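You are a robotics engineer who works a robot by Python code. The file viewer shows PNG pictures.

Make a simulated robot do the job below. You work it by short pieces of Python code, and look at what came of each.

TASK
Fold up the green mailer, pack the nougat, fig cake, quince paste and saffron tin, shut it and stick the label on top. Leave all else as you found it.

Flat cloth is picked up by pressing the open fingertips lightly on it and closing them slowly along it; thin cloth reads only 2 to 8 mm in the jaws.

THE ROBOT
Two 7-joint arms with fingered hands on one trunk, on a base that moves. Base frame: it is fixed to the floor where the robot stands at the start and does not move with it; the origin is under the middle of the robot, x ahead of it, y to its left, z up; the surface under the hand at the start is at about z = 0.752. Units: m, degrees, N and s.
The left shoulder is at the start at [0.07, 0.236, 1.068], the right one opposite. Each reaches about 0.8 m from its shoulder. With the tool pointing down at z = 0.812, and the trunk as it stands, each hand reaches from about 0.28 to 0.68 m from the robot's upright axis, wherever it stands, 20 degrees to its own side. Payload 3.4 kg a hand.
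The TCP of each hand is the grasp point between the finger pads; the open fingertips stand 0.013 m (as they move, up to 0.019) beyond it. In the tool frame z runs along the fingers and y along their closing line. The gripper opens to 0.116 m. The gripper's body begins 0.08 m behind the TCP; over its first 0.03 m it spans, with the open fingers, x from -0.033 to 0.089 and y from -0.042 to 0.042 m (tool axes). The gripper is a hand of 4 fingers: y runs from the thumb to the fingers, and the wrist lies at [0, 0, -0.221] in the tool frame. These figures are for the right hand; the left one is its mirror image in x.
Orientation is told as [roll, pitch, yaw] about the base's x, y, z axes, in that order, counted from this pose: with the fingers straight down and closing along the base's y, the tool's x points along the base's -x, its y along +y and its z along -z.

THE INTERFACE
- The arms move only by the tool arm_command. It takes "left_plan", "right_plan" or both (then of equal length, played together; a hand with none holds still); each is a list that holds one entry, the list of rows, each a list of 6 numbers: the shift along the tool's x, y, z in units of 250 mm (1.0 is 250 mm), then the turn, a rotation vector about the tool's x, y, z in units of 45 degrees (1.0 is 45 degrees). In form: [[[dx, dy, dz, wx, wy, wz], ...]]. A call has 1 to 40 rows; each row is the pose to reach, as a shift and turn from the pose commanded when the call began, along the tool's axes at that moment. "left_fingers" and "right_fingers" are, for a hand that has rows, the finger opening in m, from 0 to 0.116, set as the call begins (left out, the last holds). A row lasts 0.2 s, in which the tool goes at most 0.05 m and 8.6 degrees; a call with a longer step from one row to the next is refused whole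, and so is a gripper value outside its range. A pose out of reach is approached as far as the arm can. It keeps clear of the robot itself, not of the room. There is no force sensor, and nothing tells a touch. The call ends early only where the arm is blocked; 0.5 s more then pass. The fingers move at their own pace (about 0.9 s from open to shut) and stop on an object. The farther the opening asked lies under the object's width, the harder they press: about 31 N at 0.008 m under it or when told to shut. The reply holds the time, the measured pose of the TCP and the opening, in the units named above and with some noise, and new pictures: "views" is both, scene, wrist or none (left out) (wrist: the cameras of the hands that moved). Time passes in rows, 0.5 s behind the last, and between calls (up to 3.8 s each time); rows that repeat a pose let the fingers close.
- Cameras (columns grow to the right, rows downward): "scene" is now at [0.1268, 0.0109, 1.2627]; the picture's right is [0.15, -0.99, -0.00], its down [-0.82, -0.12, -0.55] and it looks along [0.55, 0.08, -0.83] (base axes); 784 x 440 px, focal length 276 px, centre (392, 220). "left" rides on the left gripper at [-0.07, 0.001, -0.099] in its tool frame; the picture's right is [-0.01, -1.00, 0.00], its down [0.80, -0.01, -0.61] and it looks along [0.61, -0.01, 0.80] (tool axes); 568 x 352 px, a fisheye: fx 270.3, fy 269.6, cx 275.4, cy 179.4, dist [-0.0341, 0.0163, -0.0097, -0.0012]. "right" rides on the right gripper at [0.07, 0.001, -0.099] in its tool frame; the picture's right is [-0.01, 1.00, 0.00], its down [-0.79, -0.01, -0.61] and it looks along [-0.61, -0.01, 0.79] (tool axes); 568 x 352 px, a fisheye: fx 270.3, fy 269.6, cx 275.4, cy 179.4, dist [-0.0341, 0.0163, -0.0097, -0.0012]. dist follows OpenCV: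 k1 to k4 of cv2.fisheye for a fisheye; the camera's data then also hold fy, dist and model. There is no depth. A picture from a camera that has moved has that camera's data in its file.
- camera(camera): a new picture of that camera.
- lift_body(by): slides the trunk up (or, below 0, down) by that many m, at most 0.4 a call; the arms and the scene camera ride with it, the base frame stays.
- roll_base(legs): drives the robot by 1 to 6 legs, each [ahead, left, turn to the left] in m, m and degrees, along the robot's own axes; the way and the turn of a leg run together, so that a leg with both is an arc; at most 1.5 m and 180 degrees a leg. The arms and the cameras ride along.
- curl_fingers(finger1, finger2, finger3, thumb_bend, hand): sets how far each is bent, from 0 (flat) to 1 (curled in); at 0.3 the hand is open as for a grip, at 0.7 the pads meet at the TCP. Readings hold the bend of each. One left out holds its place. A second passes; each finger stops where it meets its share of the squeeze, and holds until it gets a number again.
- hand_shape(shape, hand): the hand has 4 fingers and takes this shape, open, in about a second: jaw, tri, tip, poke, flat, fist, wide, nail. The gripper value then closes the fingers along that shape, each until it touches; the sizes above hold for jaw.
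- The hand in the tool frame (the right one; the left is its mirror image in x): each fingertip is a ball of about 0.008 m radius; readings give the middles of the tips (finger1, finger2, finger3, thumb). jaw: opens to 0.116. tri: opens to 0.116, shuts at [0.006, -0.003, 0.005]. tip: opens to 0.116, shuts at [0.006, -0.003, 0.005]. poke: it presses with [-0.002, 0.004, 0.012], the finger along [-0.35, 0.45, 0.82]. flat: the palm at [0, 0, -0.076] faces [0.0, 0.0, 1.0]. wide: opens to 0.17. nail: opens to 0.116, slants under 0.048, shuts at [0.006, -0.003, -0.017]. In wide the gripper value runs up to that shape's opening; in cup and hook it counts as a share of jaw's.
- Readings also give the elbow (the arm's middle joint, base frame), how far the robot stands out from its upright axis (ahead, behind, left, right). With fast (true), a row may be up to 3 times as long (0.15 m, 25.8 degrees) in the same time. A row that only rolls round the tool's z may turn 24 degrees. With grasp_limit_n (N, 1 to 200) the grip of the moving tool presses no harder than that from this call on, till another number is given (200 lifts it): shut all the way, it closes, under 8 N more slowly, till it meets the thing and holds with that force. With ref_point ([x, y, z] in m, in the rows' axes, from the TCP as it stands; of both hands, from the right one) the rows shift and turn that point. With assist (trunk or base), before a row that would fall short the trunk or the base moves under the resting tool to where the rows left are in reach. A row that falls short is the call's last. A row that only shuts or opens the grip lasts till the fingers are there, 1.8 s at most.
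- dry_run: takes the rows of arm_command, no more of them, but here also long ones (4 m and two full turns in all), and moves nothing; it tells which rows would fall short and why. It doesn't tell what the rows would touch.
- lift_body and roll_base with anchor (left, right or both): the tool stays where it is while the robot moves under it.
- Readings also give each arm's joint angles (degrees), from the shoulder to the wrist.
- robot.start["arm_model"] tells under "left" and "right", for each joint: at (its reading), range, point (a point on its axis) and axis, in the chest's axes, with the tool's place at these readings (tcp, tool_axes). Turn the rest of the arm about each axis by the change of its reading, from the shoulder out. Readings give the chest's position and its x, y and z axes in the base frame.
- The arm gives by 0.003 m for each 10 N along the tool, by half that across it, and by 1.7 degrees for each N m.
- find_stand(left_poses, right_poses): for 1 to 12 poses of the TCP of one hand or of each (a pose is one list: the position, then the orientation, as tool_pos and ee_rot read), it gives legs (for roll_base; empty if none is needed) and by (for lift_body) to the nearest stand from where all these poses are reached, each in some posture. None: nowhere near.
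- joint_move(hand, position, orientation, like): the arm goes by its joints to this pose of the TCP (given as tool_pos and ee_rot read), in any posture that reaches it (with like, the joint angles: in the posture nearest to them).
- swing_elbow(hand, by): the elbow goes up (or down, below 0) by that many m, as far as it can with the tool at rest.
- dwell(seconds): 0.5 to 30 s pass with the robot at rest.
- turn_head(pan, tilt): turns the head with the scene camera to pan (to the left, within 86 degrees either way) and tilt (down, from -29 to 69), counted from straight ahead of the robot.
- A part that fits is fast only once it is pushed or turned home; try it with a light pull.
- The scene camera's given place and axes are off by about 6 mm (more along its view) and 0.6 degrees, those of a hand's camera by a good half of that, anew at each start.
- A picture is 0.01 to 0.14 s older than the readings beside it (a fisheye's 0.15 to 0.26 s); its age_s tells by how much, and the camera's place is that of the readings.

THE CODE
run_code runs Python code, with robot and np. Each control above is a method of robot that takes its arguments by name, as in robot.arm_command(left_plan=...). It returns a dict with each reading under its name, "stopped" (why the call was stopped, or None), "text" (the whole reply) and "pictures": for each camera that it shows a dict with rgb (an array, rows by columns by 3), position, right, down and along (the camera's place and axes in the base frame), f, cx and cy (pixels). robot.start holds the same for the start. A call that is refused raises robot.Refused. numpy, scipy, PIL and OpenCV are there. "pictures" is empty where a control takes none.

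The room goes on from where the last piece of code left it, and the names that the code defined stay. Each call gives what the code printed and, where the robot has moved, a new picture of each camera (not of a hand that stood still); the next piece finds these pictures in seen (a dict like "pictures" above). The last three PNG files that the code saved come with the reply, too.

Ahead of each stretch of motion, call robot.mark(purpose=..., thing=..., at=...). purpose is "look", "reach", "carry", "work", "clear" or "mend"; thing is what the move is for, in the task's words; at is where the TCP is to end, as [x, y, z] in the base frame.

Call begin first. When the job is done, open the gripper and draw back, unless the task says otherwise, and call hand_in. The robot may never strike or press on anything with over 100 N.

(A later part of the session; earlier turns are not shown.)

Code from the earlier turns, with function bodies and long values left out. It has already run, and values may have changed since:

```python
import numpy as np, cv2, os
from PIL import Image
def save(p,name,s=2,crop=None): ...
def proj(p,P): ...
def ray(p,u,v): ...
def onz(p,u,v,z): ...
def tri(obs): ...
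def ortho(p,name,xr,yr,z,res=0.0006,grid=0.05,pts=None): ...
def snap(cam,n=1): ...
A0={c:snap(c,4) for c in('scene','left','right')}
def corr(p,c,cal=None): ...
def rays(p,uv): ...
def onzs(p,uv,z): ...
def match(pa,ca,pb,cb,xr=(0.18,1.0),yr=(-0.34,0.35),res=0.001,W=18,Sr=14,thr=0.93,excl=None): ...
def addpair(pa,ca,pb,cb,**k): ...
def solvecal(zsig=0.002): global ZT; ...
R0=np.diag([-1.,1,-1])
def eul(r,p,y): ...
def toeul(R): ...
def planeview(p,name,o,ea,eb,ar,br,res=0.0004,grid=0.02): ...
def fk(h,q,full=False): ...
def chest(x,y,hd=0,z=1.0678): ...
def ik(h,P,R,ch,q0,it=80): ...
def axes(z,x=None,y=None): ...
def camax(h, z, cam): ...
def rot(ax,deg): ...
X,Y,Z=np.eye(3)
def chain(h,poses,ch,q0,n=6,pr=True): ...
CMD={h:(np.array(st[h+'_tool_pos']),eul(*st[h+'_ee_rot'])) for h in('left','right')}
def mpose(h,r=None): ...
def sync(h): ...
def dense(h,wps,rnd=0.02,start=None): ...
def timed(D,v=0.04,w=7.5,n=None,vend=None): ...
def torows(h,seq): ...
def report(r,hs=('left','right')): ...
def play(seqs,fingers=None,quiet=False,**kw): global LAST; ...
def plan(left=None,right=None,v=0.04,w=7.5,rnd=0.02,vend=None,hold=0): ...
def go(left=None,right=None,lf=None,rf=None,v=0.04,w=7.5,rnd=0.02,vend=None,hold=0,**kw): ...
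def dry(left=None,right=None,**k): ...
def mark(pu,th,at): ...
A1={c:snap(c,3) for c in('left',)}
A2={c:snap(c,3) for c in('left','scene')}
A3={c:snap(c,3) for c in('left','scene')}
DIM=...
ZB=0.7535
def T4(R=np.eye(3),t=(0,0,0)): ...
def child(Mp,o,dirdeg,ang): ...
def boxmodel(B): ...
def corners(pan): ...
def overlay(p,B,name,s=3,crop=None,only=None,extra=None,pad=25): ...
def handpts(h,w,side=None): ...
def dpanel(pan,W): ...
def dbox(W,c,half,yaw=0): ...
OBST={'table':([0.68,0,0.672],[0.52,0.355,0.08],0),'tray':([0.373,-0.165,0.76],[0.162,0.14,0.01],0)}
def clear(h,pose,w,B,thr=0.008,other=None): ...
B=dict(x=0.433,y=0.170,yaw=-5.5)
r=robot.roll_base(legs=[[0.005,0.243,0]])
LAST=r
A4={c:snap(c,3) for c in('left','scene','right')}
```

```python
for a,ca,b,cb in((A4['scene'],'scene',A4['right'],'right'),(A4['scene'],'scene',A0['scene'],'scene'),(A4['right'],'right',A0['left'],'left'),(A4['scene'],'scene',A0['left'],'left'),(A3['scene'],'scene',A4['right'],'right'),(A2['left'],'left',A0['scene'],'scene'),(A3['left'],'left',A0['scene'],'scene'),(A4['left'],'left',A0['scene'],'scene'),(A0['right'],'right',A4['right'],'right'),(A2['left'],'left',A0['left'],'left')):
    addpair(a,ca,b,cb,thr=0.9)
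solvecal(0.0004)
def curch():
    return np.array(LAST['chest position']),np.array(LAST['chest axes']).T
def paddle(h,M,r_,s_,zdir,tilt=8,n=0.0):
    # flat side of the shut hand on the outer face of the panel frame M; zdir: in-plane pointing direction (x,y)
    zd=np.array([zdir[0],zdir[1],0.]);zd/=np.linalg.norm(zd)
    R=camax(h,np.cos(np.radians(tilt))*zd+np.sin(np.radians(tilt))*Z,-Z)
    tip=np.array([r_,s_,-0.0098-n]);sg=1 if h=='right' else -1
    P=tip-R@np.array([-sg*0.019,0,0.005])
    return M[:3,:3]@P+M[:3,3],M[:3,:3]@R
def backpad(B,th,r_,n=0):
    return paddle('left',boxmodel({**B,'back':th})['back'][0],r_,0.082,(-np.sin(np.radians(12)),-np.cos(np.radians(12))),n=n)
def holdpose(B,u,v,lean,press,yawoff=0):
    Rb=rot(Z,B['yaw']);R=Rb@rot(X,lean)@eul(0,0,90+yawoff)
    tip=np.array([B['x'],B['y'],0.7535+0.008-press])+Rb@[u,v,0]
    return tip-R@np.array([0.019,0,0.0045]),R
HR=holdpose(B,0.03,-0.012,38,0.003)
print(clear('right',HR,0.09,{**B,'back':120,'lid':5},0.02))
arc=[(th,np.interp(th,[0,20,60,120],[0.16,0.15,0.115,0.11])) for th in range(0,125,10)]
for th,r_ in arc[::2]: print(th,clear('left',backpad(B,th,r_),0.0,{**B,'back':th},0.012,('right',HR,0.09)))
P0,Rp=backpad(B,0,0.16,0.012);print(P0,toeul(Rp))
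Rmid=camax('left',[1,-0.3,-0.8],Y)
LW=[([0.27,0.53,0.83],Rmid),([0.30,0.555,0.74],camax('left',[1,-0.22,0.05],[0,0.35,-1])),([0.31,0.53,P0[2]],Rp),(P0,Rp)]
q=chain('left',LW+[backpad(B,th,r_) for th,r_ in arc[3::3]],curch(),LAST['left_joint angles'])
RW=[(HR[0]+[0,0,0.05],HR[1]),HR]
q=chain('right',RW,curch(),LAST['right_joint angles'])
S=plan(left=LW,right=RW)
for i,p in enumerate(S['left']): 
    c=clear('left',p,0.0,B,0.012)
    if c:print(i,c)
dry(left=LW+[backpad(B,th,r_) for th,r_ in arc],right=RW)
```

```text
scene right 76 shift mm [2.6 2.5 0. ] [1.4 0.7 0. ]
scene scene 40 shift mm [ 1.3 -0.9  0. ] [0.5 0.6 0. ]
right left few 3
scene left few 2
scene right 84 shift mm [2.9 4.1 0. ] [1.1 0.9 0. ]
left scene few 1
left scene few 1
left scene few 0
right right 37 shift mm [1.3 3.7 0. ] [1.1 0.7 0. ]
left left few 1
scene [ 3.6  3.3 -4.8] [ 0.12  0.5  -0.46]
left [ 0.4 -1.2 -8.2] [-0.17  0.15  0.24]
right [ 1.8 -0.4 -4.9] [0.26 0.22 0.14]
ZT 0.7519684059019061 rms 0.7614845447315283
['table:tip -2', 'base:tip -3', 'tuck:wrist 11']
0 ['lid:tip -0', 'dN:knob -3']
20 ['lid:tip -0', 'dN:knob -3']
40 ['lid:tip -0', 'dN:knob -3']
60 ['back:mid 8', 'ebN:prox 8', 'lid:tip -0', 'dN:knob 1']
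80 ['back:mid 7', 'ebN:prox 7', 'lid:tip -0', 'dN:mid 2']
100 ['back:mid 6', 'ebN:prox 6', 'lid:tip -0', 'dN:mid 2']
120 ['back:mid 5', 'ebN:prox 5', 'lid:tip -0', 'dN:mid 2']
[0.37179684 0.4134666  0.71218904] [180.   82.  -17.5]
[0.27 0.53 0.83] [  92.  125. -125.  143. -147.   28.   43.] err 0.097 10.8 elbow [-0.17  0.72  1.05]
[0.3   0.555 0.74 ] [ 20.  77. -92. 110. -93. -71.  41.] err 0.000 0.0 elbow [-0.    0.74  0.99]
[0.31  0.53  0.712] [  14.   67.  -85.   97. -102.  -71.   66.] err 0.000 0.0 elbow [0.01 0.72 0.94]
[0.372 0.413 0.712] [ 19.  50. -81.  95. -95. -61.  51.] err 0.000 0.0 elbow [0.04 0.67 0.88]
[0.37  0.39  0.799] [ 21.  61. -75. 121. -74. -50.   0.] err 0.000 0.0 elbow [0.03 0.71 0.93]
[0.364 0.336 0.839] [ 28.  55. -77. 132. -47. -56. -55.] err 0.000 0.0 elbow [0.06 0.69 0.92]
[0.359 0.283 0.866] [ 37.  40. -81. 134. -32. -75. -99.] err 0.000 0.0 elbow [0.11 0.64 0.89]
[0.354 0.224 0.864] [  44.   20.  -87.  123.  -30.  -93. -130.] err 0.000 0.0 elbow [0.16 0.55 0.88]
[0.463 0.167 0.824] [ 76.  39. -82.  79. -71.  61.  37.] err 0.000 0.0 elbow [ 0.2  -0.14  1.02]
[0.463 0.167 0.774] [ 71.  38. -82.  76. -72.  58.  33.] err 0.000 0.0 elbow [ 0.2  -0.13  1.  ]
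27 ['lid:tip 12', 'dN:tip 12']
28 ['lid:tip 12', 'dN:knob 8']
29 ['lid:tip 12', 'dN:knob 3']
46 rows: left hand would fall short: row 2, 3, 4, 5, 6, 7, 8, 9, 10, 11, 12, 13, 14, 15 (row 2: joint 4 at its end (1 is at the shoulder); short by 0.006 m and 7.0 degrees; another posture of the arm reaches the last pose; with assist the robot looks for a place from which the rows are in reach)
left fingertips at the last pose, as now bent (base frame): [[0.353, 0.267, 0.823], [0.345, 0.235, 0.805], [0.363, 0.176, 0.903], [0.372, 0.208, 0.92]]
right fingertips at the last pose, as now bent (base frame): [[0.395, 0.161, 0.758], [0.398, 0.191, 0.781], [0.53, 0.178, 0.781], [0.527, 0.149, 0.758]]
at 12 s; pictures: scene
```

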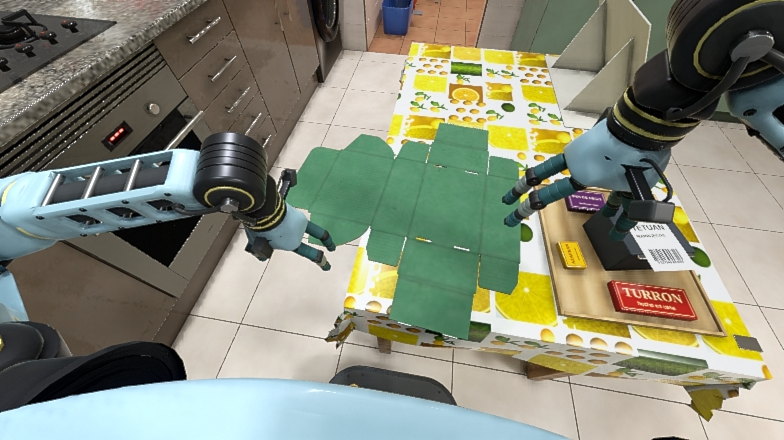

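```python
def backpad(B,th,r_,n=0):
    return paddle('left',boxmodel({**B,'back':th})['back'][0],r_,0.082,(-np.sin(np.radians(15)),-np.cos(np.radians(15))),tilt=11,n=n)
P0,Rp=backpad(B,0,0.165,0.012)
arc=[(th,np.interp(th,[0,20,60,120],[0.165,0.155,0.12,0.11])) for th in range(0,125,10)]
def bywrist(Wp,R): return np.array(Wp)+0.221*R[:,2],R
LW=[bywrist([0.18,0.56,0.93],camax('left',[0.45,-0.03,-0.87],[0.4,0.87,0.2])),bywrist([0.11,0.61,0.76],camax('left',[0.92,-0.25,-0.28],[0,0.7,-0.7])),([0.335,0.51,P0[2]-0.005],Rp),(P0,Rp)]
S=plan(left=LW,right=RW)
for i,p in enumerate(S['left']): 
    c=clear('left',p,0.0,B,0.012)
    if c:print(i,c)
q=chain('left',LW+[backpad(B,th,r_) for th,r_ in arc[3::3]],curch(),LAST['left_joint angles'])
dry(left=LW,right=RW)
dry(left=LW+[backpad(B,th,r_) for th,r_ in arc])
```

```text
28 ['dN:knob 12']
29 ['lid:tip 12', 'dN:knob 7']
[0.281 0.553 0.734] [  45.   92.  -79.  138. -141.   50.   37.] err 0.000 0.0 elbow [-0.01  0.76  1.06]
[0.315 0.554 0.698] [  85.   82. -146.  119.  -78.  -57.   12.] err 0.089 11.4 elbow [0.02 0.75 1.04]
[0.335 0.51  0.707] [  20.   61.  -88.   90. -105.  -71.   69.] err 0.000 0.0 elbow [0.03 0.71 0.92]
[0.373 0.418 0.712] [  22.   49.  -84.   91. -100.  -64.   58.] err 0.000 0.0 elbow [0.05 0.67 0.89]
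[0.371 0.395 0.801] [ 25.  64. -78. 120. -80. -47.   9.] err 0.000 0.0 elbow [0.04 0.71 0.94]
[0.366 0.339 0.843] [ 33.  60. -79. 133. -45. -51. -52.] err 0.000 0.0 elbow [0.06 0.7  0.94]
[0.36  0.283 0.869] [ 43.  43. -83. 136. -24. -73. -98.] err 0.000 0.0 elbow [0.12 0.65 0.91]
[0.355 0.224 0.864] [  50.   21.  -89.  125.  -20.  -95. -126.] err 0.000 0.0 elbow [0.18 0.55 0.9 ]
30 rows: every row is in reach
left fingertips at the last pose, as now bent (base frame): [[0.361, 0.36, 0.695], [0.354, 0.362, 0.732], [0.395, 0.471, 0.732], [0.401, 0.468, 0.696]]
right fingertips at the last pose, as now bent (base frame): [[0.395, 0.161, 0.758], [0.398, 0.191, 0.781], [0.53, 0.178, 0.781], [0.527, 0.149, 0.758]]
46 rows: left hand would fall short: row 34, 35, 36, 37, 38, 39, 40 (row 34: the arm would meet the robot's body; short by 0.012 m and 6.0 degrees; another posture of the arm reaches the last pose; with assist the robot looks for a place from which the rows are in reach)
left fingertips at the last pose, as now bent (base frame): [[0.352, 0.267, 0.823], [0.342, 0.235, 0.805], [0.366, 0.176, 0.902], [0.376, 0.208, 0.919]]
at 12 s; pictures: scene
```

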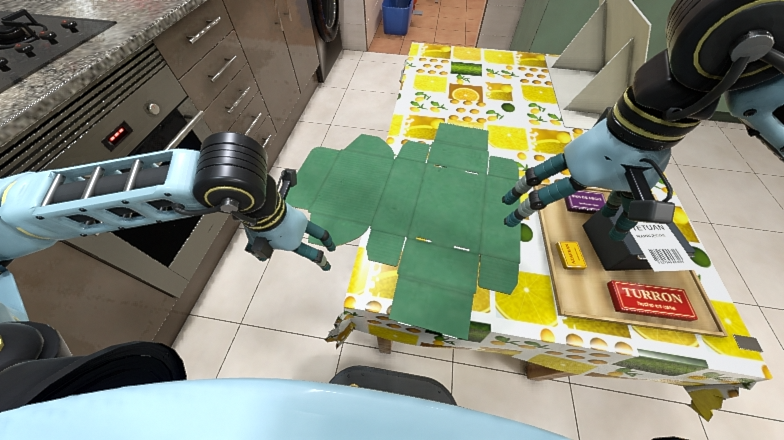

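```python
def backpad(B,th,r_,n=0):
    a=np.radians(np.interp(th,[0,90],[15,0]))
    return paddle('left',boxmodel({**B,'back':th})['back'][0],r_,0.082,(-np.sin(a),-np.cos(a)),tilt=np.interp(th,[0,120],[11,45]),n=n)
ARC=[backpad(B,th,r_) for th,r_ in arc]
q=chain('left',LW+ARC[3::3],curch(),LAST['left_joint angles'])
dry(left=LW+ARC,right=RW)
for (th,r_),p in list(zip(arc,ARC))[::2]: print(th,clear('left',p,0.0,{**B,'back':th},0.012,('right',HR,0.09)))
```

```text
[0.281 0.553 0.734] [  45.   92.  -79.  138. -141.   50.   37.] err 0.000 0.0 elbow [-0.01  0.76  1.06]
[0.315 0.554 0.698] [  85.   82. -146.  119.  -78.  -57.   12.] err 0.089 11.4 elbow [0.02 0.75 1.04]
[0.335 0.51  0.707] [  20.   61.  -88.   90. -105.  -71.   69.] err 0.000 0.0 elbow [0.03 0.71 0.92]
[0.373 0.418 0.712] [  22.   49.  -84.   91. -100.  -64.   58.] err 0.000 0.0 elbow [0.05 0.67 0.89]
[0.374 0.394 0.801] [ 24.  59. -79. 111. -94. -55.  18.] err 0.000 0.0 elbow [0.04 0.7  0.92]
[0.371 0.338 0.843] [ 27.  59. -77. 119. -88. -43. -19.] err 0.000 0.0 elbow [0.05 0.7  0.93]
[0.369 0.281 0.868] [ 38.  58. -78. 126. -60. -29. -69.] err 0.000 0.0 elbow [0.08 0.7  0.94]
[0.365 0.221 0.862] [  74.   47. -101.  129.   -3.  -38. -122.] err 0.000 0.0 elbow [0.17 0.66 1.01]
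46 rows: every row is in reach
left fingertips at the last pose, as now bent (base frame): [[0.386, 0.255, 0.818], [0.357, 0.235, 0.804], [0.351, 0.177, 0.904], [0.38, 0.197, 0.917]]
right fingertips at the last pose, as now bent (base frame): [[0.395, 0.161, 0.758], [0.398, 0.191, 0.781], [0.53, 0.178, 0.781], [0.527, 0.149, 0.758]]
0 ['lid:tip -0', 'dN:knob -2']
20 ['lid:tip -0', 'dN:mid 4']
40 ['lid:tip -0', 'dN:mid 5']
60 ['lid:tip -0', 'dN:mid 7']
80 ['lid:tip -0', 'dN:mid 9']
100 ['lid:tip -0', 'dN:mid 11']
120 ['back:mid 11', 'lid:tip -0', 'dN:mid 12']
at 12 s; pictures: scene
```

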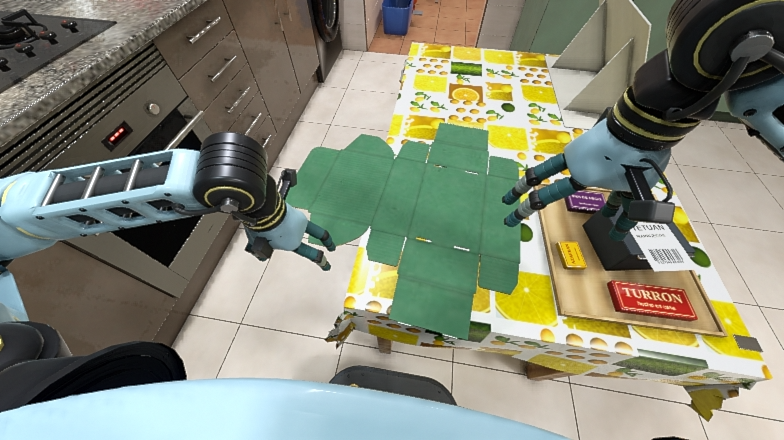

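```python
def play(seqs,fingers=None,quiet=False,**kw):
    global LAST
    N=len(next(iter(seqs.values())));i=0;nc=int(np.ceil(N/40));step=int(np.ceil(N/nc))
    while i<N:
        a={h+'_plan':[torows(h,s[i:i+step])] for h,s in seqs.items()}
        if i==0 and fingers:
            for h,f in fingers.items():a[h+'_fingers']=f
        r=robot.arm_command(**a,**kw);LAST=r
        for h,s in seqs.items():CMD[h]=s[i:i+step][-1]
        i+=step
        odd=[l for l in r['text'].split('\n') if not any(l.startswith(k) for k in('clock','left_','right_','trunk travel','robot x','stands out','chest ','head pan','left joints allow','right joints allow'))]
        if odd: print('REPLY:',odd)
        bad=any(np.linalg.norm(mpose(h)[0]-CMD[h][0])>0.012 for h in seqs)
        if r['stopped'] or bad:
            report(r,list(seqs));raise RuntimeError('move ended short')
    if not quiet: report(r,list(seqs))
    return r
def look(*cams,n=2):
    return {c:corr(snap(c,n),c) for c in (cams or('scene','left','right'))}
mark('reach','green mailer',P0)
r=go(left=LW,right=RW,lf=0.0,rf=0.09,vend=(0.008,0.008))
print(r['left_fingertips'],r['right_fingertips'],r['left_bend'])
V=look()
overlay(V['scene'],B,'a.png',4)
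```

```text
left at [0.373  0.4168 0.7133] [-179.0, 78.8, -19.6] err mm [-0.3 -1.4  1.2] deg 0.3 w 0.0001 q [-9.4, 37.2, -39.3, 91.2, -133.4, -43.1, 69.9]
right at [0.464  0.1677 0.7789] [0.1, -38.0, 84.2] err mm [1.1 0.4 5.2] deg 0.3 w 0.089 q [59.4, 35.2, -64.0, 76.9, -85.5, 66.6, 35.8]
[[-0.0189, 0.0058, 0.0054], [0.019, 0.0064, 0.0042], [0.019, -0.0032, 0.0034], [-0.0186, -0.0031, 0.004]] [[0.0193, 0.0539, 0.0046], [-0.019, 0.0527, 0.005], [-0.0187, -0.0529, 0.0049], [0.0177, -0.0524, 0.0034]] [0.71, 0.71, 0.72, 0.7]
at 20 s; pictures: scene, right, left, a.png
```

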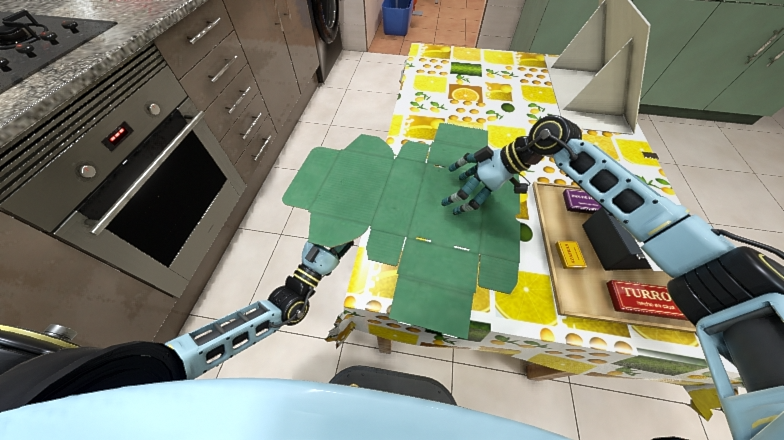

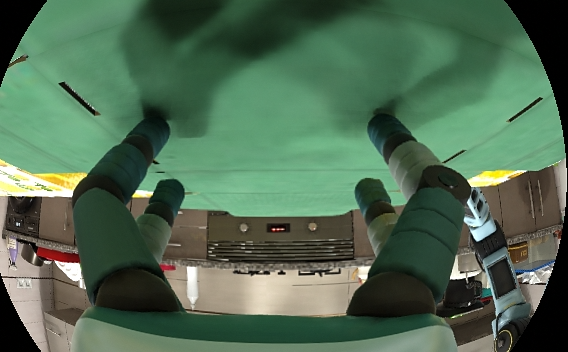

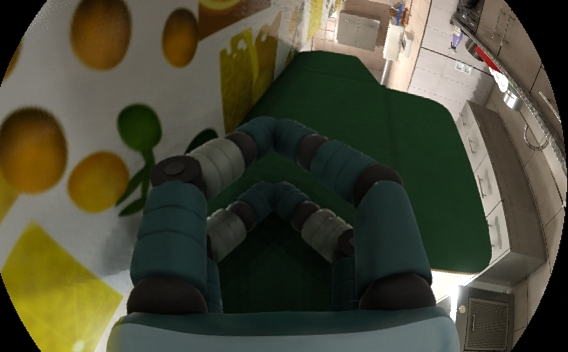

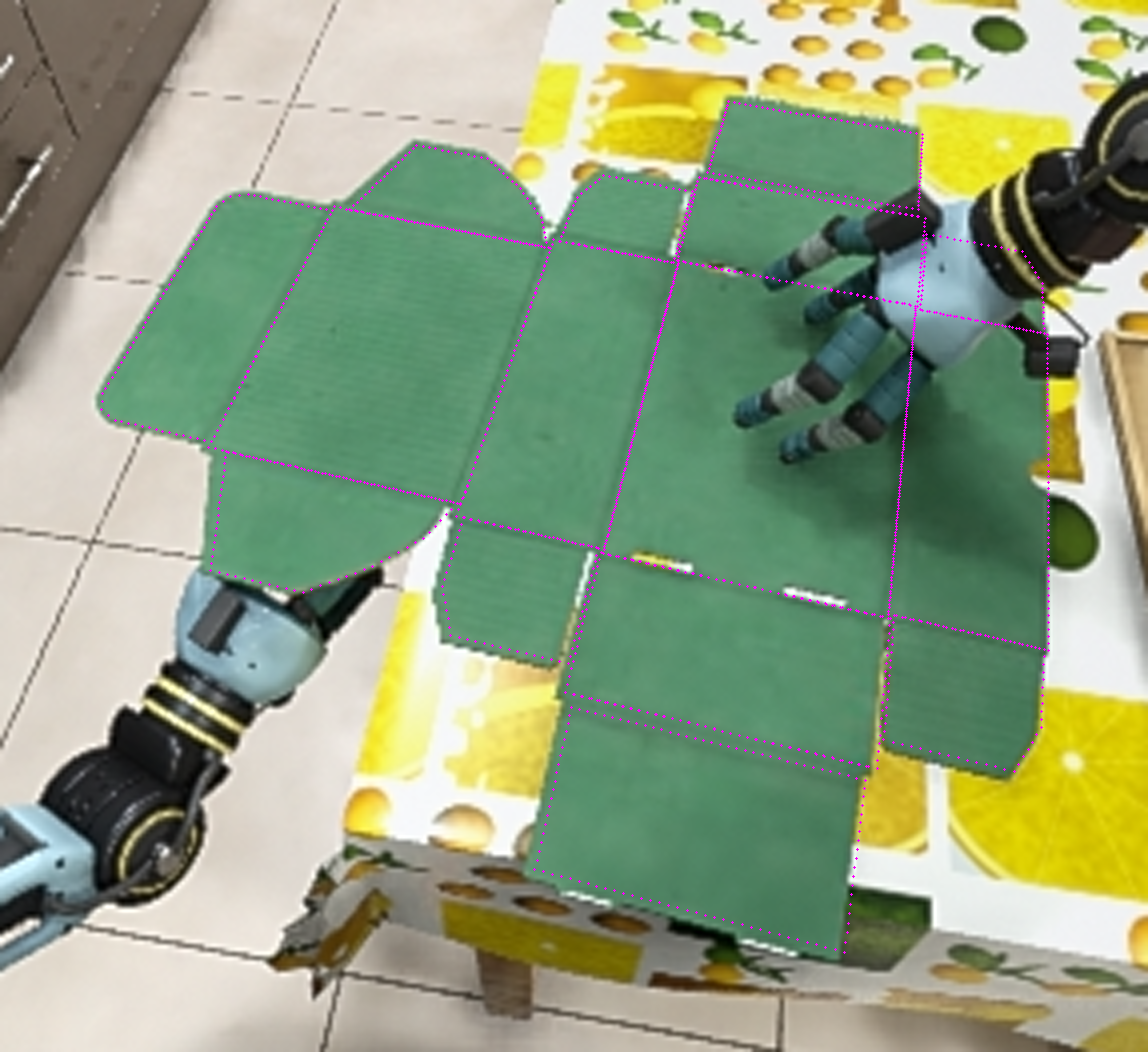

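```python
rb=lambda th:np.interp(th,[0,20,60,120],[0.165,0.155,0.12,0.11])
ARC=[backpad(B,th,rb(th)) for th in list(range(0,108,6))+[108]]
dry(left=ARC)
mark('work','green mailer back wall',ARC[-1][0])
r=go(left=ARC,v=0.025,w=6,rnd=0.004)
report(r,['right'])
V=look()
overlay(V['scene'],{**B,'back':108},'a.png',3)
```

```text
17 rows: every row is in reach
left fingertips at the last pose, as now bent (base frame): [[0.384, 0.253, 0.866], [0.356, 0.229, 0.858], [0.355, 0.227, 0.866], [0.382, 0.25, 0.875]]
left at [0.3656 0.2429 0.8688] [-77.7, -13.3, 41.5] err mm [-1.1 -1.2  0.3] deg 0.1 w 0.0001 q [-0.3, 26.3, -30.9, 129.9, -152.3, 35.4, -16.8]
right at [0.4637 0.168  0.7793] [0.0, -37.9, 84.4] err mm [0.8 0.7 5.6] deg 0.1 w 0.0875 q [59.5, 35.2, -64.0, 76.9, -85.5, 66.7, 35.6]
at 24 s; pictures: scene, left, a.png
```

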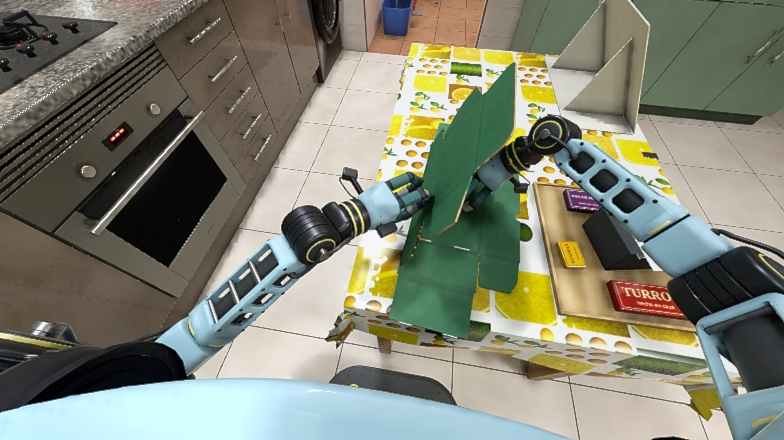

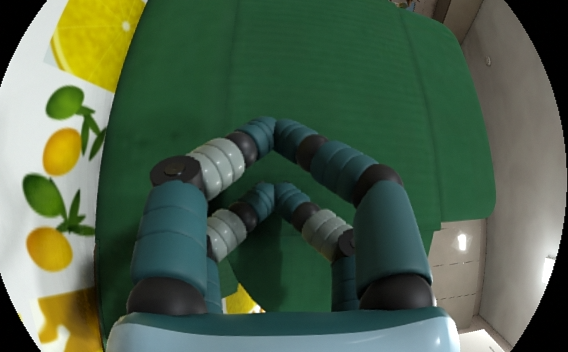

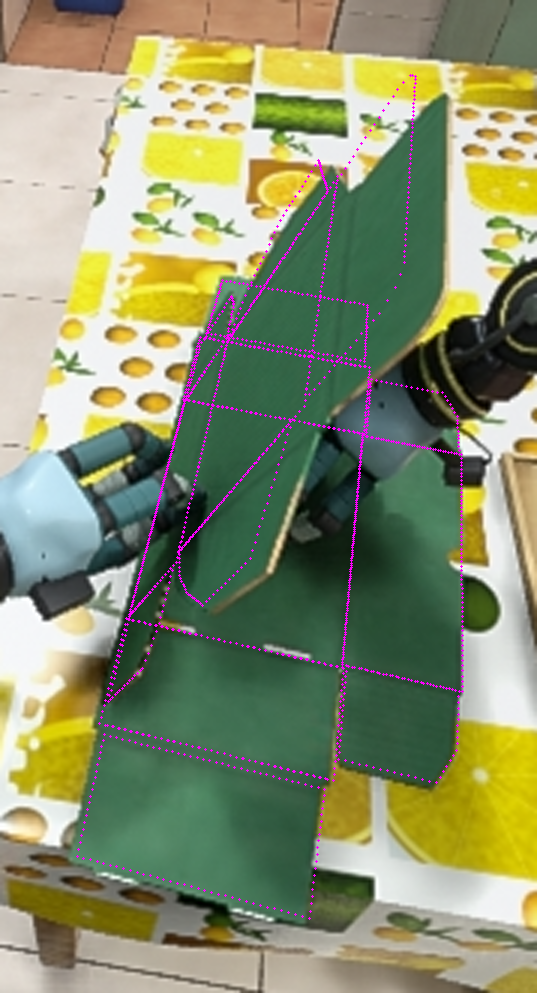

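```python
V108=V
Pq=backpad(B,72,0.12,0.02)
LW=[backpad(B,90,0.112,0.004),Pq]
dry(left=LW)
mark('clear','green mailer back wall',Pq[0])
r=go(left=LW,v=0.03,w=6,rnd=0.01)
V=look()
overlay(V['scene'],{**B,'back':90},'a.png',4)
overlay(V['right'],{**B,'back':90},'b.png',2)
```

```text
7 rows: every row is in reach
left fingertips at the last pose, as now bent (base frame): [[0.387, 0.344, 0.842], [0.364, 0.316, 0.853], [0.364, 0.319, 0.861], [0.386, 0.346, 0.851]]
left at [0.3721 0.3335 0.853 ] [-97.2, 16.9, 51.7] err mm [-0.1 -2.3  0.7] deg 0.2 w 0.0001 q [-12.3, 39.6, -27.0, 122.4, -128.7, -7.2, -7.3]
at 27 s; pictures: scene, left, a.png, b.png
```

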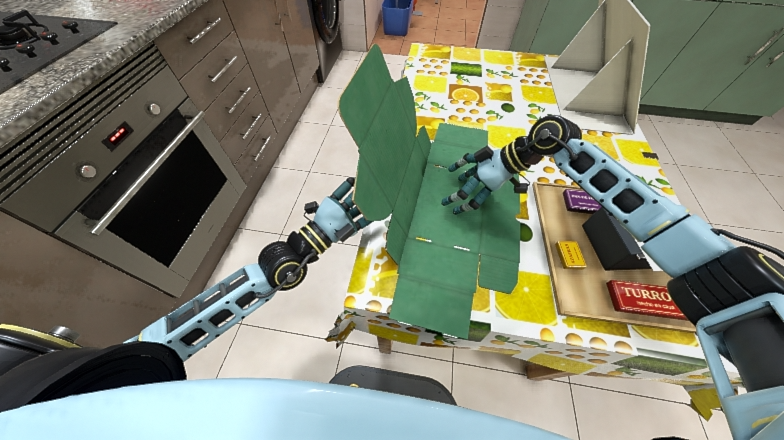

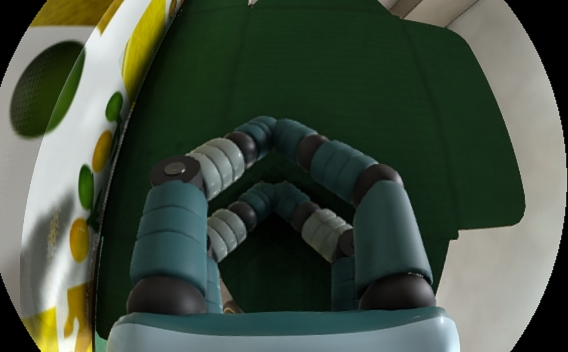

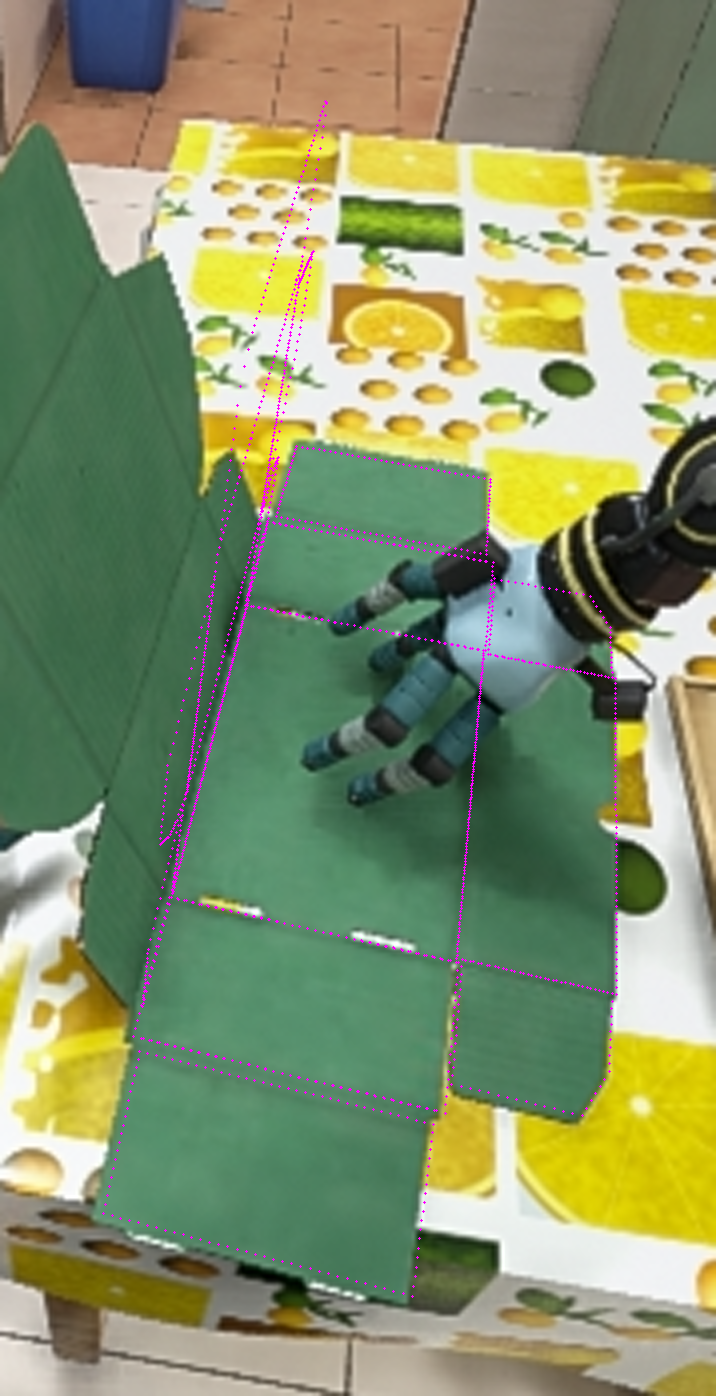

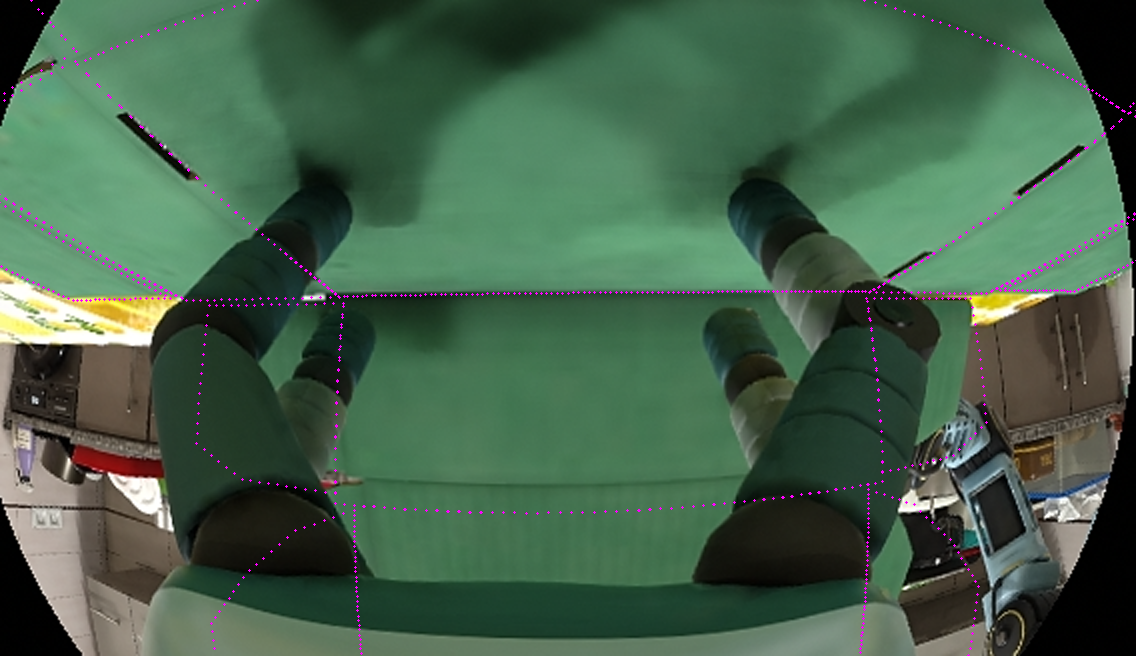

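```python
from scipy.ndimage import map_coordinates, gaussian_filter
def prep(p,sig):
    k='_g%.1f'%sig
    if k not in p:
        I=np.log(p['rgb'].astype(np.float32)+12)
        p[k]=[(gaussian_filter(I[...,c],sig,order=(0,1)),gaussian_filter(I[...,c],sig,order=(1,0))) for c in range(3)]
    return p[k]
def score(ps,B,panels,sig=0.8):
    P=boxmodel(B);A=[];T=[]
    for k in panels:
        C=corners(P[k])
        for a,b in zip(C,np.roll(C,-1,0)):
            L=np.linalg.norm(b-a);n=max(1,int(L/0.004));A.append(a+((np.arange(n)+0.5)/n)[:,None]*(b-a));T.append(np.tile((b-a)/L,(n,1)))
    A=np.vstack(A);T=np.vstack(T);tot=0
    for p in ps:
        uv=proj(p,A);t=proj(p,A+0.001*T)-uv;t/=np.linalg.norm(t,axis=1,keepdims=True)+1e-9
        g=0
        for gx,gy in prep(p,sig):
            c=[uv[:,1]-0.5,uv[:,0]-0.5];ax=map_coordinates(gx,c,order=1);ay=map_coordinates(gy,c,order=1)
            g=g+np.maximum(np.abs(-ax*t[:,1]+ay*t[:,0])-np.abs(ax*t[:,0]+ay*t[:,1]),0)
        tot+=np.tanh(g*sig/0.25).sum()
    return tot
from scipy.optimize import minimize
def fit(ps,B,keys,panels,scan=None):
    B=dict(B);sc={k:(0.002 if k in('x','y','z') else 1.5) for k in keys}
    for k,rg in (scan or {}).items():
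        pn=panels if not isinstance(rg,tuple) else rg[1];rg=rg if not isinstance(rg,tuple) else rg[0]
        s=[score(ps,{**B,k:v},pn,1.2) for v in rg];B[k]=float(list(rg)[int(np.argmax(s))])
    for sig in(1.5,0.8):
        x0=np.array([B.get(k,0.) for k in keys]);S=np.array([sc[k] for k in keys])
        f=lambda x:-score(ps,{**B,**dict(zip(keys,x0+x*S))},panels,sig)
        o=minimize(f,np.zeros(len(keys)),method='Nelder-Mead',options=dict(initial_simplex=np.vstack([np.zeros(len(keys)),np.eye(len(keys))]),xatol=0.05,fatol=0.02,maxfev=150*len(keys)))
        B.update({k:float(v) for k,v in zip(keys,x0+o.x*S)})
    print({k:round(B[k],4 if k in('x','y','z') else 1) for k in keys});return B
B=fit([V['scene']],B,['x','y','yaw'],['base','front','efN','oN','iN','iF'])
LID=['back','ebN','ebF','lid','dN','dF','tuck']
B1=fit([V['scene'],V['left']],B,['back','lid','tuck'],LID,{'back':np.arange(50,90,1.)})
B108=fit([V108['scene'],V108['left']],{**B,'back':108,'lid':5},['back','lid','tuck'],LID)
print(clear('left',mpose('left'),0,B1,0.03))
overlay(V['scene'],B1,'a.png',3);overlay(V108['scene'],B108,'b.png',3);overlay(V['left'],B1,'c.png',2)
```

```text
{'x': 0.4305, 'y': 0.1719, 'yaw': -5.8}
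{'back': 65.4, 'lid': -0.3, 'tuck': 1.2}
{'back': 107.8, 'lid': 5.4, 'tuck': 0.6}
['back:mid 21', 'ebN:prox 24', 'lid:tip 0', 'dN:mid 9']
at 27 s; pictures: a.png, b.png, c.png
```

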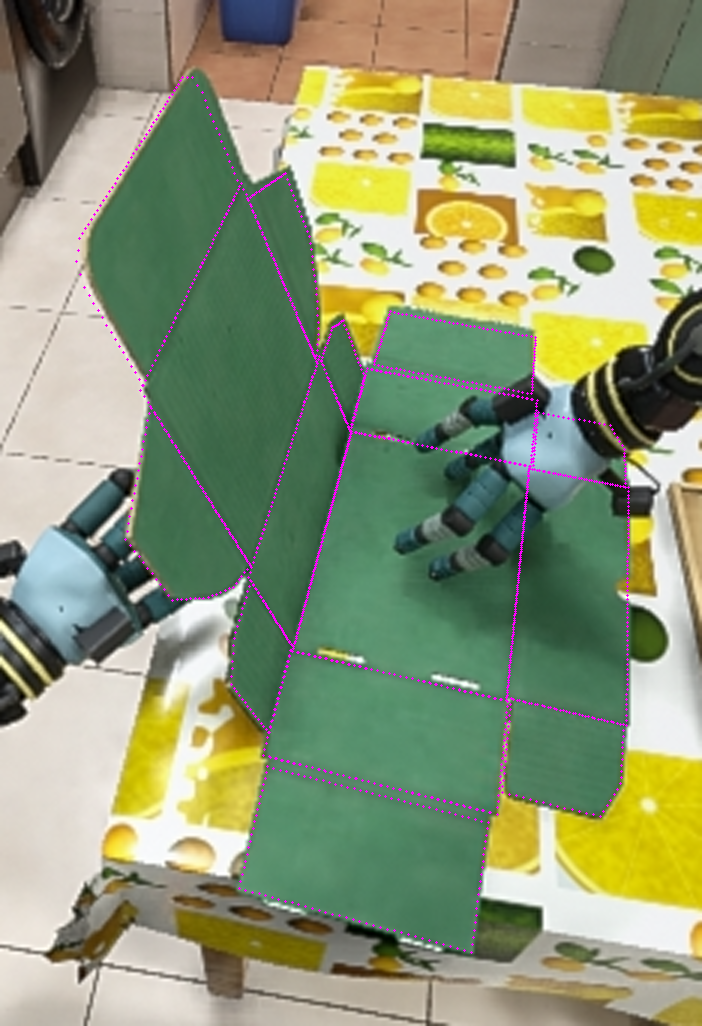

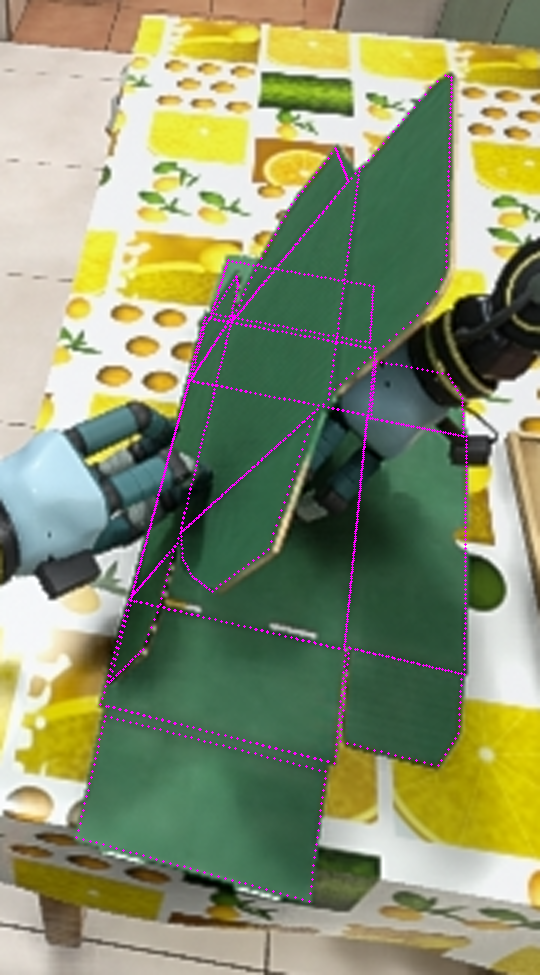

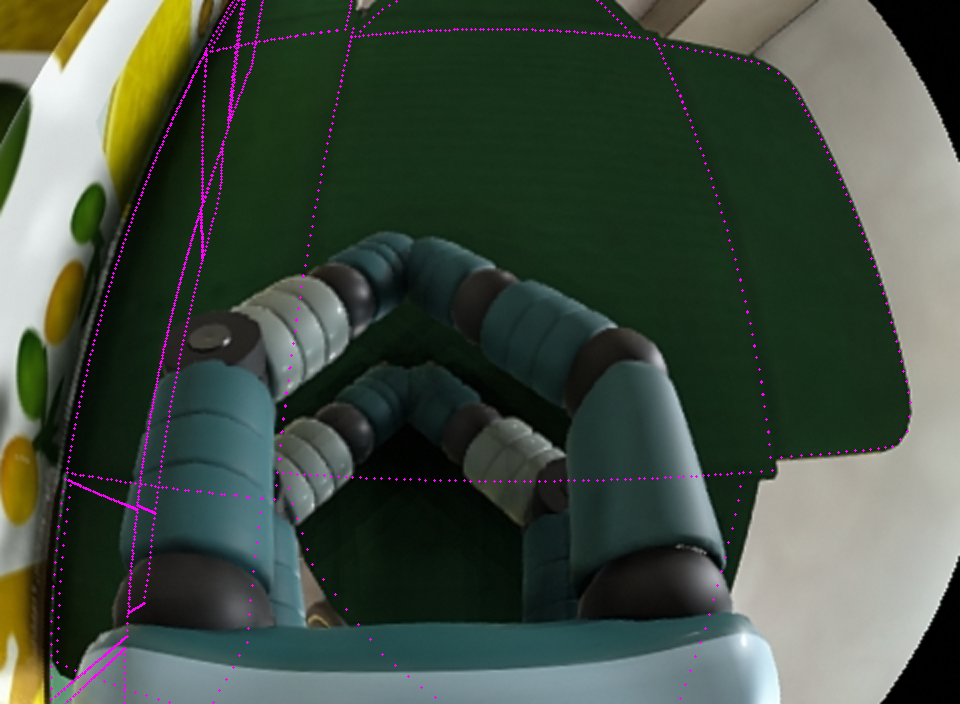

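```python
LW=[backpad(B,55,0.13,0.004),backpad(B,45,0.14,0.0),backpad(B,33,0.15,0.0)]
dry(left=LW)
mark('clear','green mailer back wall',LW[-1][0])
r=go(left=LW,v=0.025,w=6,rnd=0.01)
V=look()
B2=fit([V['scene'],V['left']],B1,['back','lid','tuck'],LID,{'back':np.arange(25,75,1.)})
print(clear('left',mpose('left'),0,B2,0.05))
overlay(V['scene'],B2,'a.png',3)
```

```text
7 rows: every row is in reach
left fingertips at the last pose, as now bent (base frame): [[0.383, 0.396, 0.793], [0.368, 0.38, 0.824], [0.37, 0.388, 0.829], [0.384, 0.403, 0.799]]
left at [0.3728 0.3942 0.8107] [-111.2, 54.5, 47.3] err mm [-0.1 -2.3  0.3] deg 0.4 w 0.0001 q [-12.7, 45.2, -33.7, 112.9, -121.2, -31.1, 26.0]
{'back': 38.5, 'lid': -2.8, 'tuck': 2.3}
['table:prox 31', 'back:prox 39', 'ebN:prox 42', 'lid:tip 9', 'dN:mid 13', 'tuck:prox 50']
at 30 s; pictures: scene, left, a.png
```

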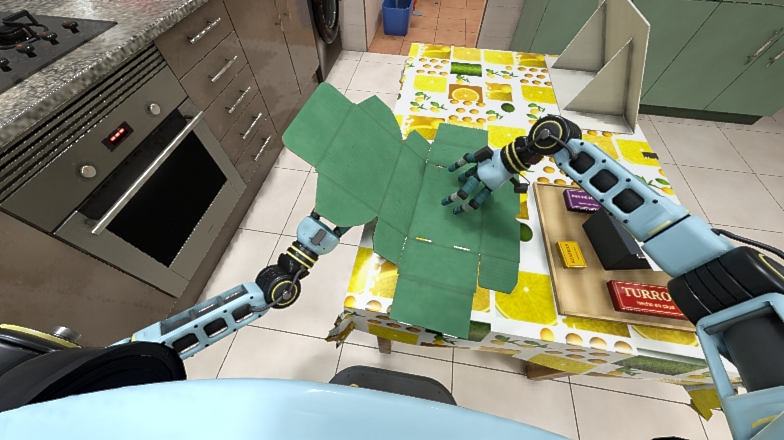

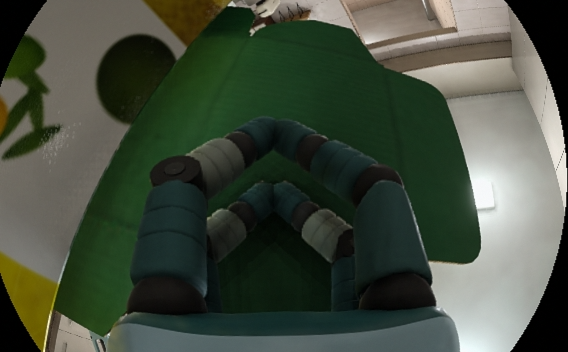

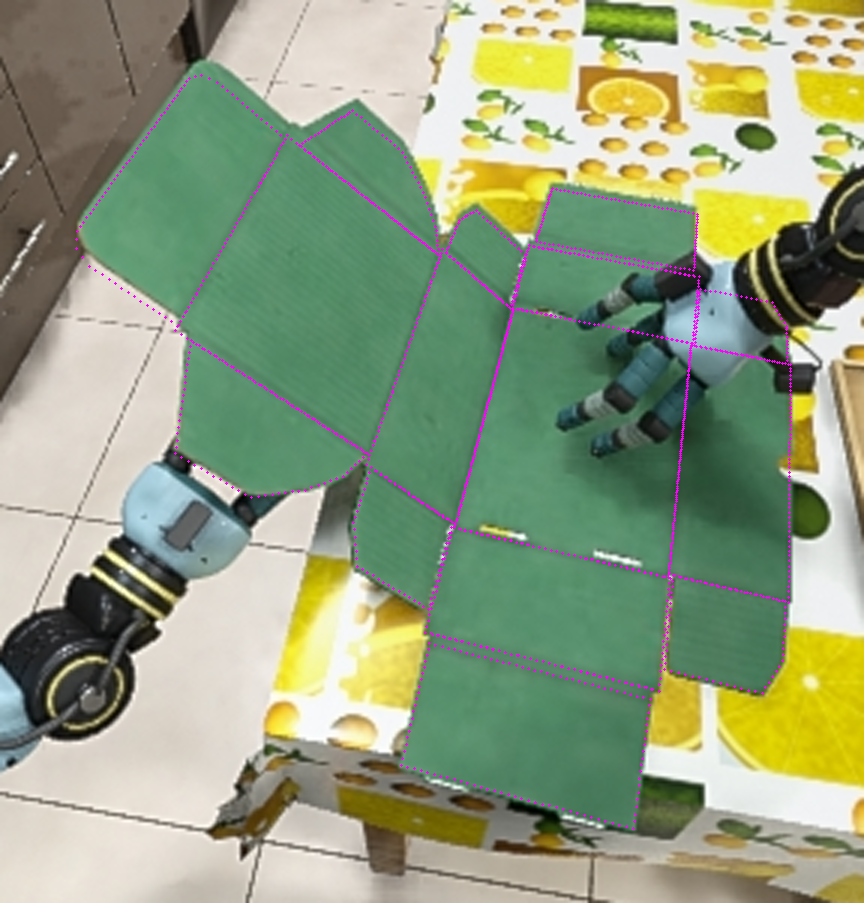

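```python
def backpad(B,th,r_,n=0):
    a=np.radians(np.interp(th,[0,90],[15,0]))
    return paddle('left',boxmodel({**B,'back':th})['back'][0],r_,np.interp(th,[30,90],[0.082,0.065]),(-np.sin(a),-np.cos(a)),tilt=np.interp(th,[0,120,170],[11,48,65]),n=n)
rb=lambda th:np.interp(th,[33,60,90],[0.15,0.11,0.068])
ARC=[backpad(B,th,rb(th)) for th in list(range(39,118,6))+[118]]
ARC2=[backpad(B,th,rb(th)) for th in range(123,175,5)]
for th in(45,60,75,90,105,118): print(th,clear('left',backpad(B,th,rb(th)),0,{**B,'back':th},0.012,('right',mpose('right'),0.09)),clear('right',mpose('right'),0.09,{**B,'back':th,'lid':3},0.02))
for th in(130,145,160,175): print(th,clear('left',backpad(B,th,rb(th)),0,{**B,'back':th},0.012))
dry(left=ARC+ARC2)
PR,RR=CMD['right']
RW=[(PR+[0,-0.01,0.022],RR),(PR+[-0.01,-0.12,0.075],RR),(PR+[-0.03,-0.27,0.13],rot(X,-12)@RR)]
OBST['disp']=([0.375,-0.175,0.80],[0.075,0.075,0.055],10)
S=plan(right=RW)
for i,p in enumerate(S['right']):
    print(i,clear('right',p,0.09,{**B,'back':118,'lid':3},0.015))
print([clear('right',RW[-1],0.09,{**B,'back':t,'lid':4},0.03) for t in(130,145,160,175)])
dry(right=RW)
```

```text
45 ['lid:tip -0', 'dN:mid 8'] ['table:tip 4', 'base:tip 2']
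60 ['back:mid 10', 'lid:tip -0', 'dN:mid 11'] ['table:tip 4', 'base:tip 2']
75 ['back:tip -0', 'lid:tip -0'] ['table:tip 4', 'base:tip 2']
90 ['back:tip -0', 'lid:tip 2'] ['table:tip 4', 'base:tip 2']
105 ['back:tip -0', 'lid:tip 2'] ['table:tip 4', 'base:tip 2']
118 ['back:tip -0', 'lid:tip 2'] ['table:tip 4', 'base:tip 2']
130 ['back:tip -0', 'lid:tip 2']
145 ['back:tip -0', 'lid:tip 2']
160 ['back:tip -0', 'lid:tip 2']
175 ['table:tip 8', 'base:tip 7', 'back:tip -0', 'lid:tip 2']
22 rows: every row is in reach
left fingertips at the last pose, as now bent (base frame): [[0.402, 0.191, 0.787], [0.367, 0.193, 0.772], [0.366, 0.184, 0.773], [0.4, 0.182, 0.788]]
0 ['table:tip 11', 'base:tip 10']
1 []
2 []
3 []
4 []
5 []
6 []
7 []
8 []
9 []
[['disp:tip 27'], ['disp:tip 27'], ['disp:tip 27'], ['disp:tip 27']]
10 rows: every row is in reach
right fingertips at the last pose, as now bent (base frame): [[0.38, -0.113, 0.89], [0.383, -0.079, 0.906], [0.485, -0.089, 0.908], [0.481, -0.122, 0.892]]
at 30 s; pictures: scene
```

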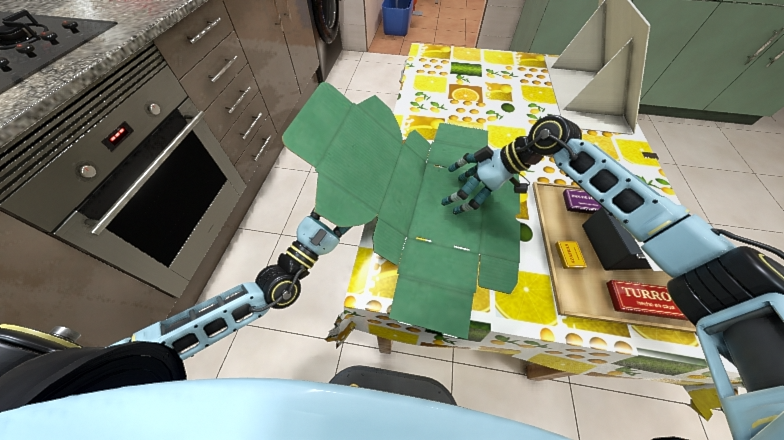

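```python
s0=corr(A0['scene'],'scene');r0=corr(A0['right'],'right')
for a,b in(((493,238),(322.5,116.7)),((535,237),(245.7,130.5)),((558.5,300),(212.5,17.5))):
    print(tri([(s0,*a),(r0,*b)]))
mark('work','green mailer back wall',ARC[-1][0])
r=go(left=ARC,v=0.025,w=6,rnd=0.004)
V=look()
B3=fit([V['scene'],V['left']],{**B,'back':118,'lid':2},['back','lid','tuck'],LID)
overlay(V['scene'],B3,'a.png',3)
```

```text
(array([ 0.39610611, -0.14180801,  0.83370227]), [0.0011131398472081172, 0.0011131398472081085])
(array([ 0.40875146, -0.21609021,  0.83649508]), [0.0006976012588690224, 0.0006976012588690755])
(array([ 0.29778303, -0.23928246,  0.83345849]), [0.000624102965622135, 0.0006241029656220921])
left at [0.3826 0.2431 0.8265] [-68.7, -18.7, 33.4] err mm [-0.6 -1.4  0.6] deg 0.2 w 0.0001 q [14.4, 36.5, -42.2, 122.0, -147.2, 34.1, -14.9]
{'back': 117.6, 'lid': 3.6, 'tuck': 1.9}
at 33 s; pictures: scene, left, a.png
```

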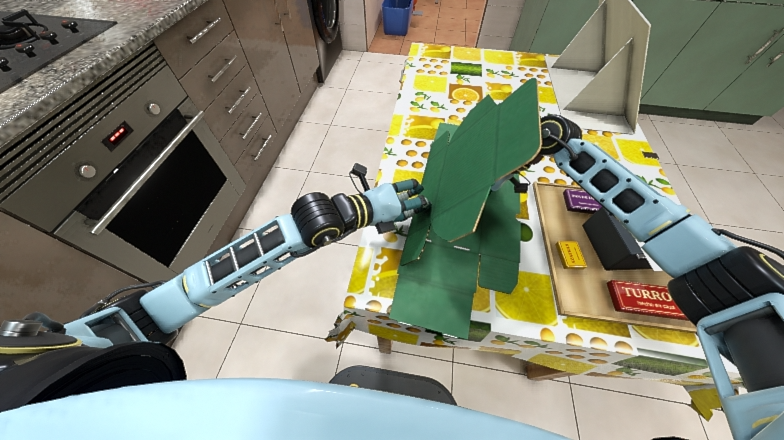

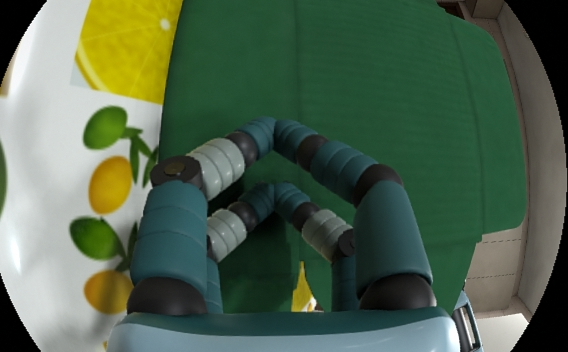

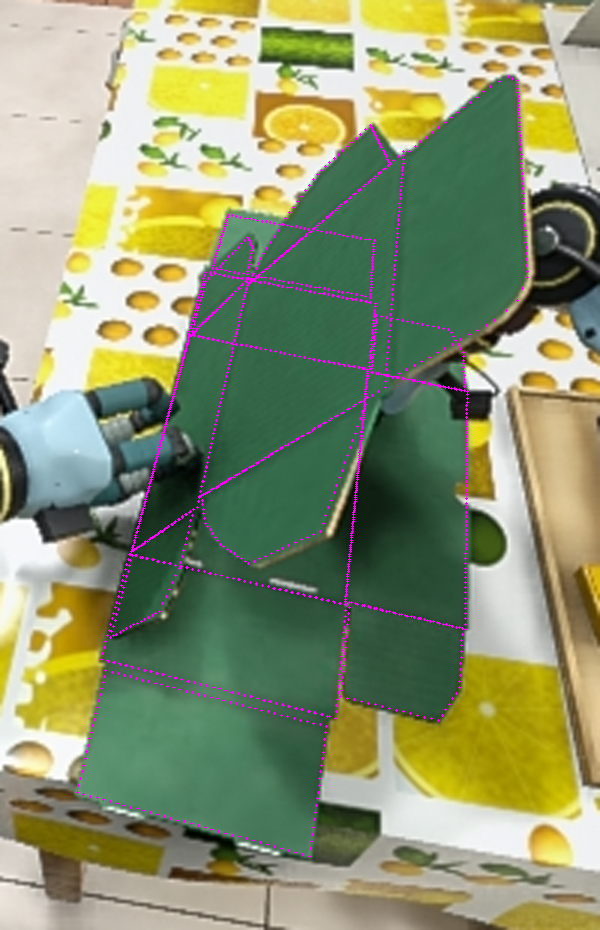

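```python
LW=[backpad(B,th,0.068) for th in(122,127,132)]
S=plan(left=LW,right=RW,rnd=0.01)
N=len(S['right'])
print([clear('right',p,0.09,{**B,'back':118+14*(i+1)/N,'lid':4,'tuck':2},0.012) for i,p in enumerate(S['right'])])
mark('work','green mailer back wall',LW[-1][0])
r=play(S)
V=look()
B3=fit([V['scene']],B,['x','y','yaw'],['front','efN','oN','iN'])
B3=fit([V['scene'],V['left'],V['right']],{**B3,'back':132,'lid':3},['back','lid','tuck'],LID)
overlay(V['scene'],B3,'a.png',3);overlay(V['right'],B3,'b.png',2)
```

```text
[['table:tip 11', 'base:tip 10'], [], [], [], [], [], [], [], [], []]
left at [0.3824 0.2264 0.8212] [-54.6, -24.0, 24.1] err mm [-0.3 -0.1  0.2] deg 0.3 w 0.0001 q [24.8, 32.4, -47.8, 121.3, -147.6, 52.0, -17.6]
right at [ 0.4336 -0.1026  0.9037] [-1.2, -26.0, 85.2] err mm [ 0.7  0.1 -0. ] deg 0.1 w 0.0914 q [69.9, 62.5, -54.8, 76.5, -78.4, 95.2, 19.2]
{'x': 0.4337, 'y': 0.1793, 'yaw': -13.5}
{'back': 131.2, 'lid': 1.2, 'tuck': 7.8}
at 37 s; pictures: scene, right, left, a.png, b.png
```

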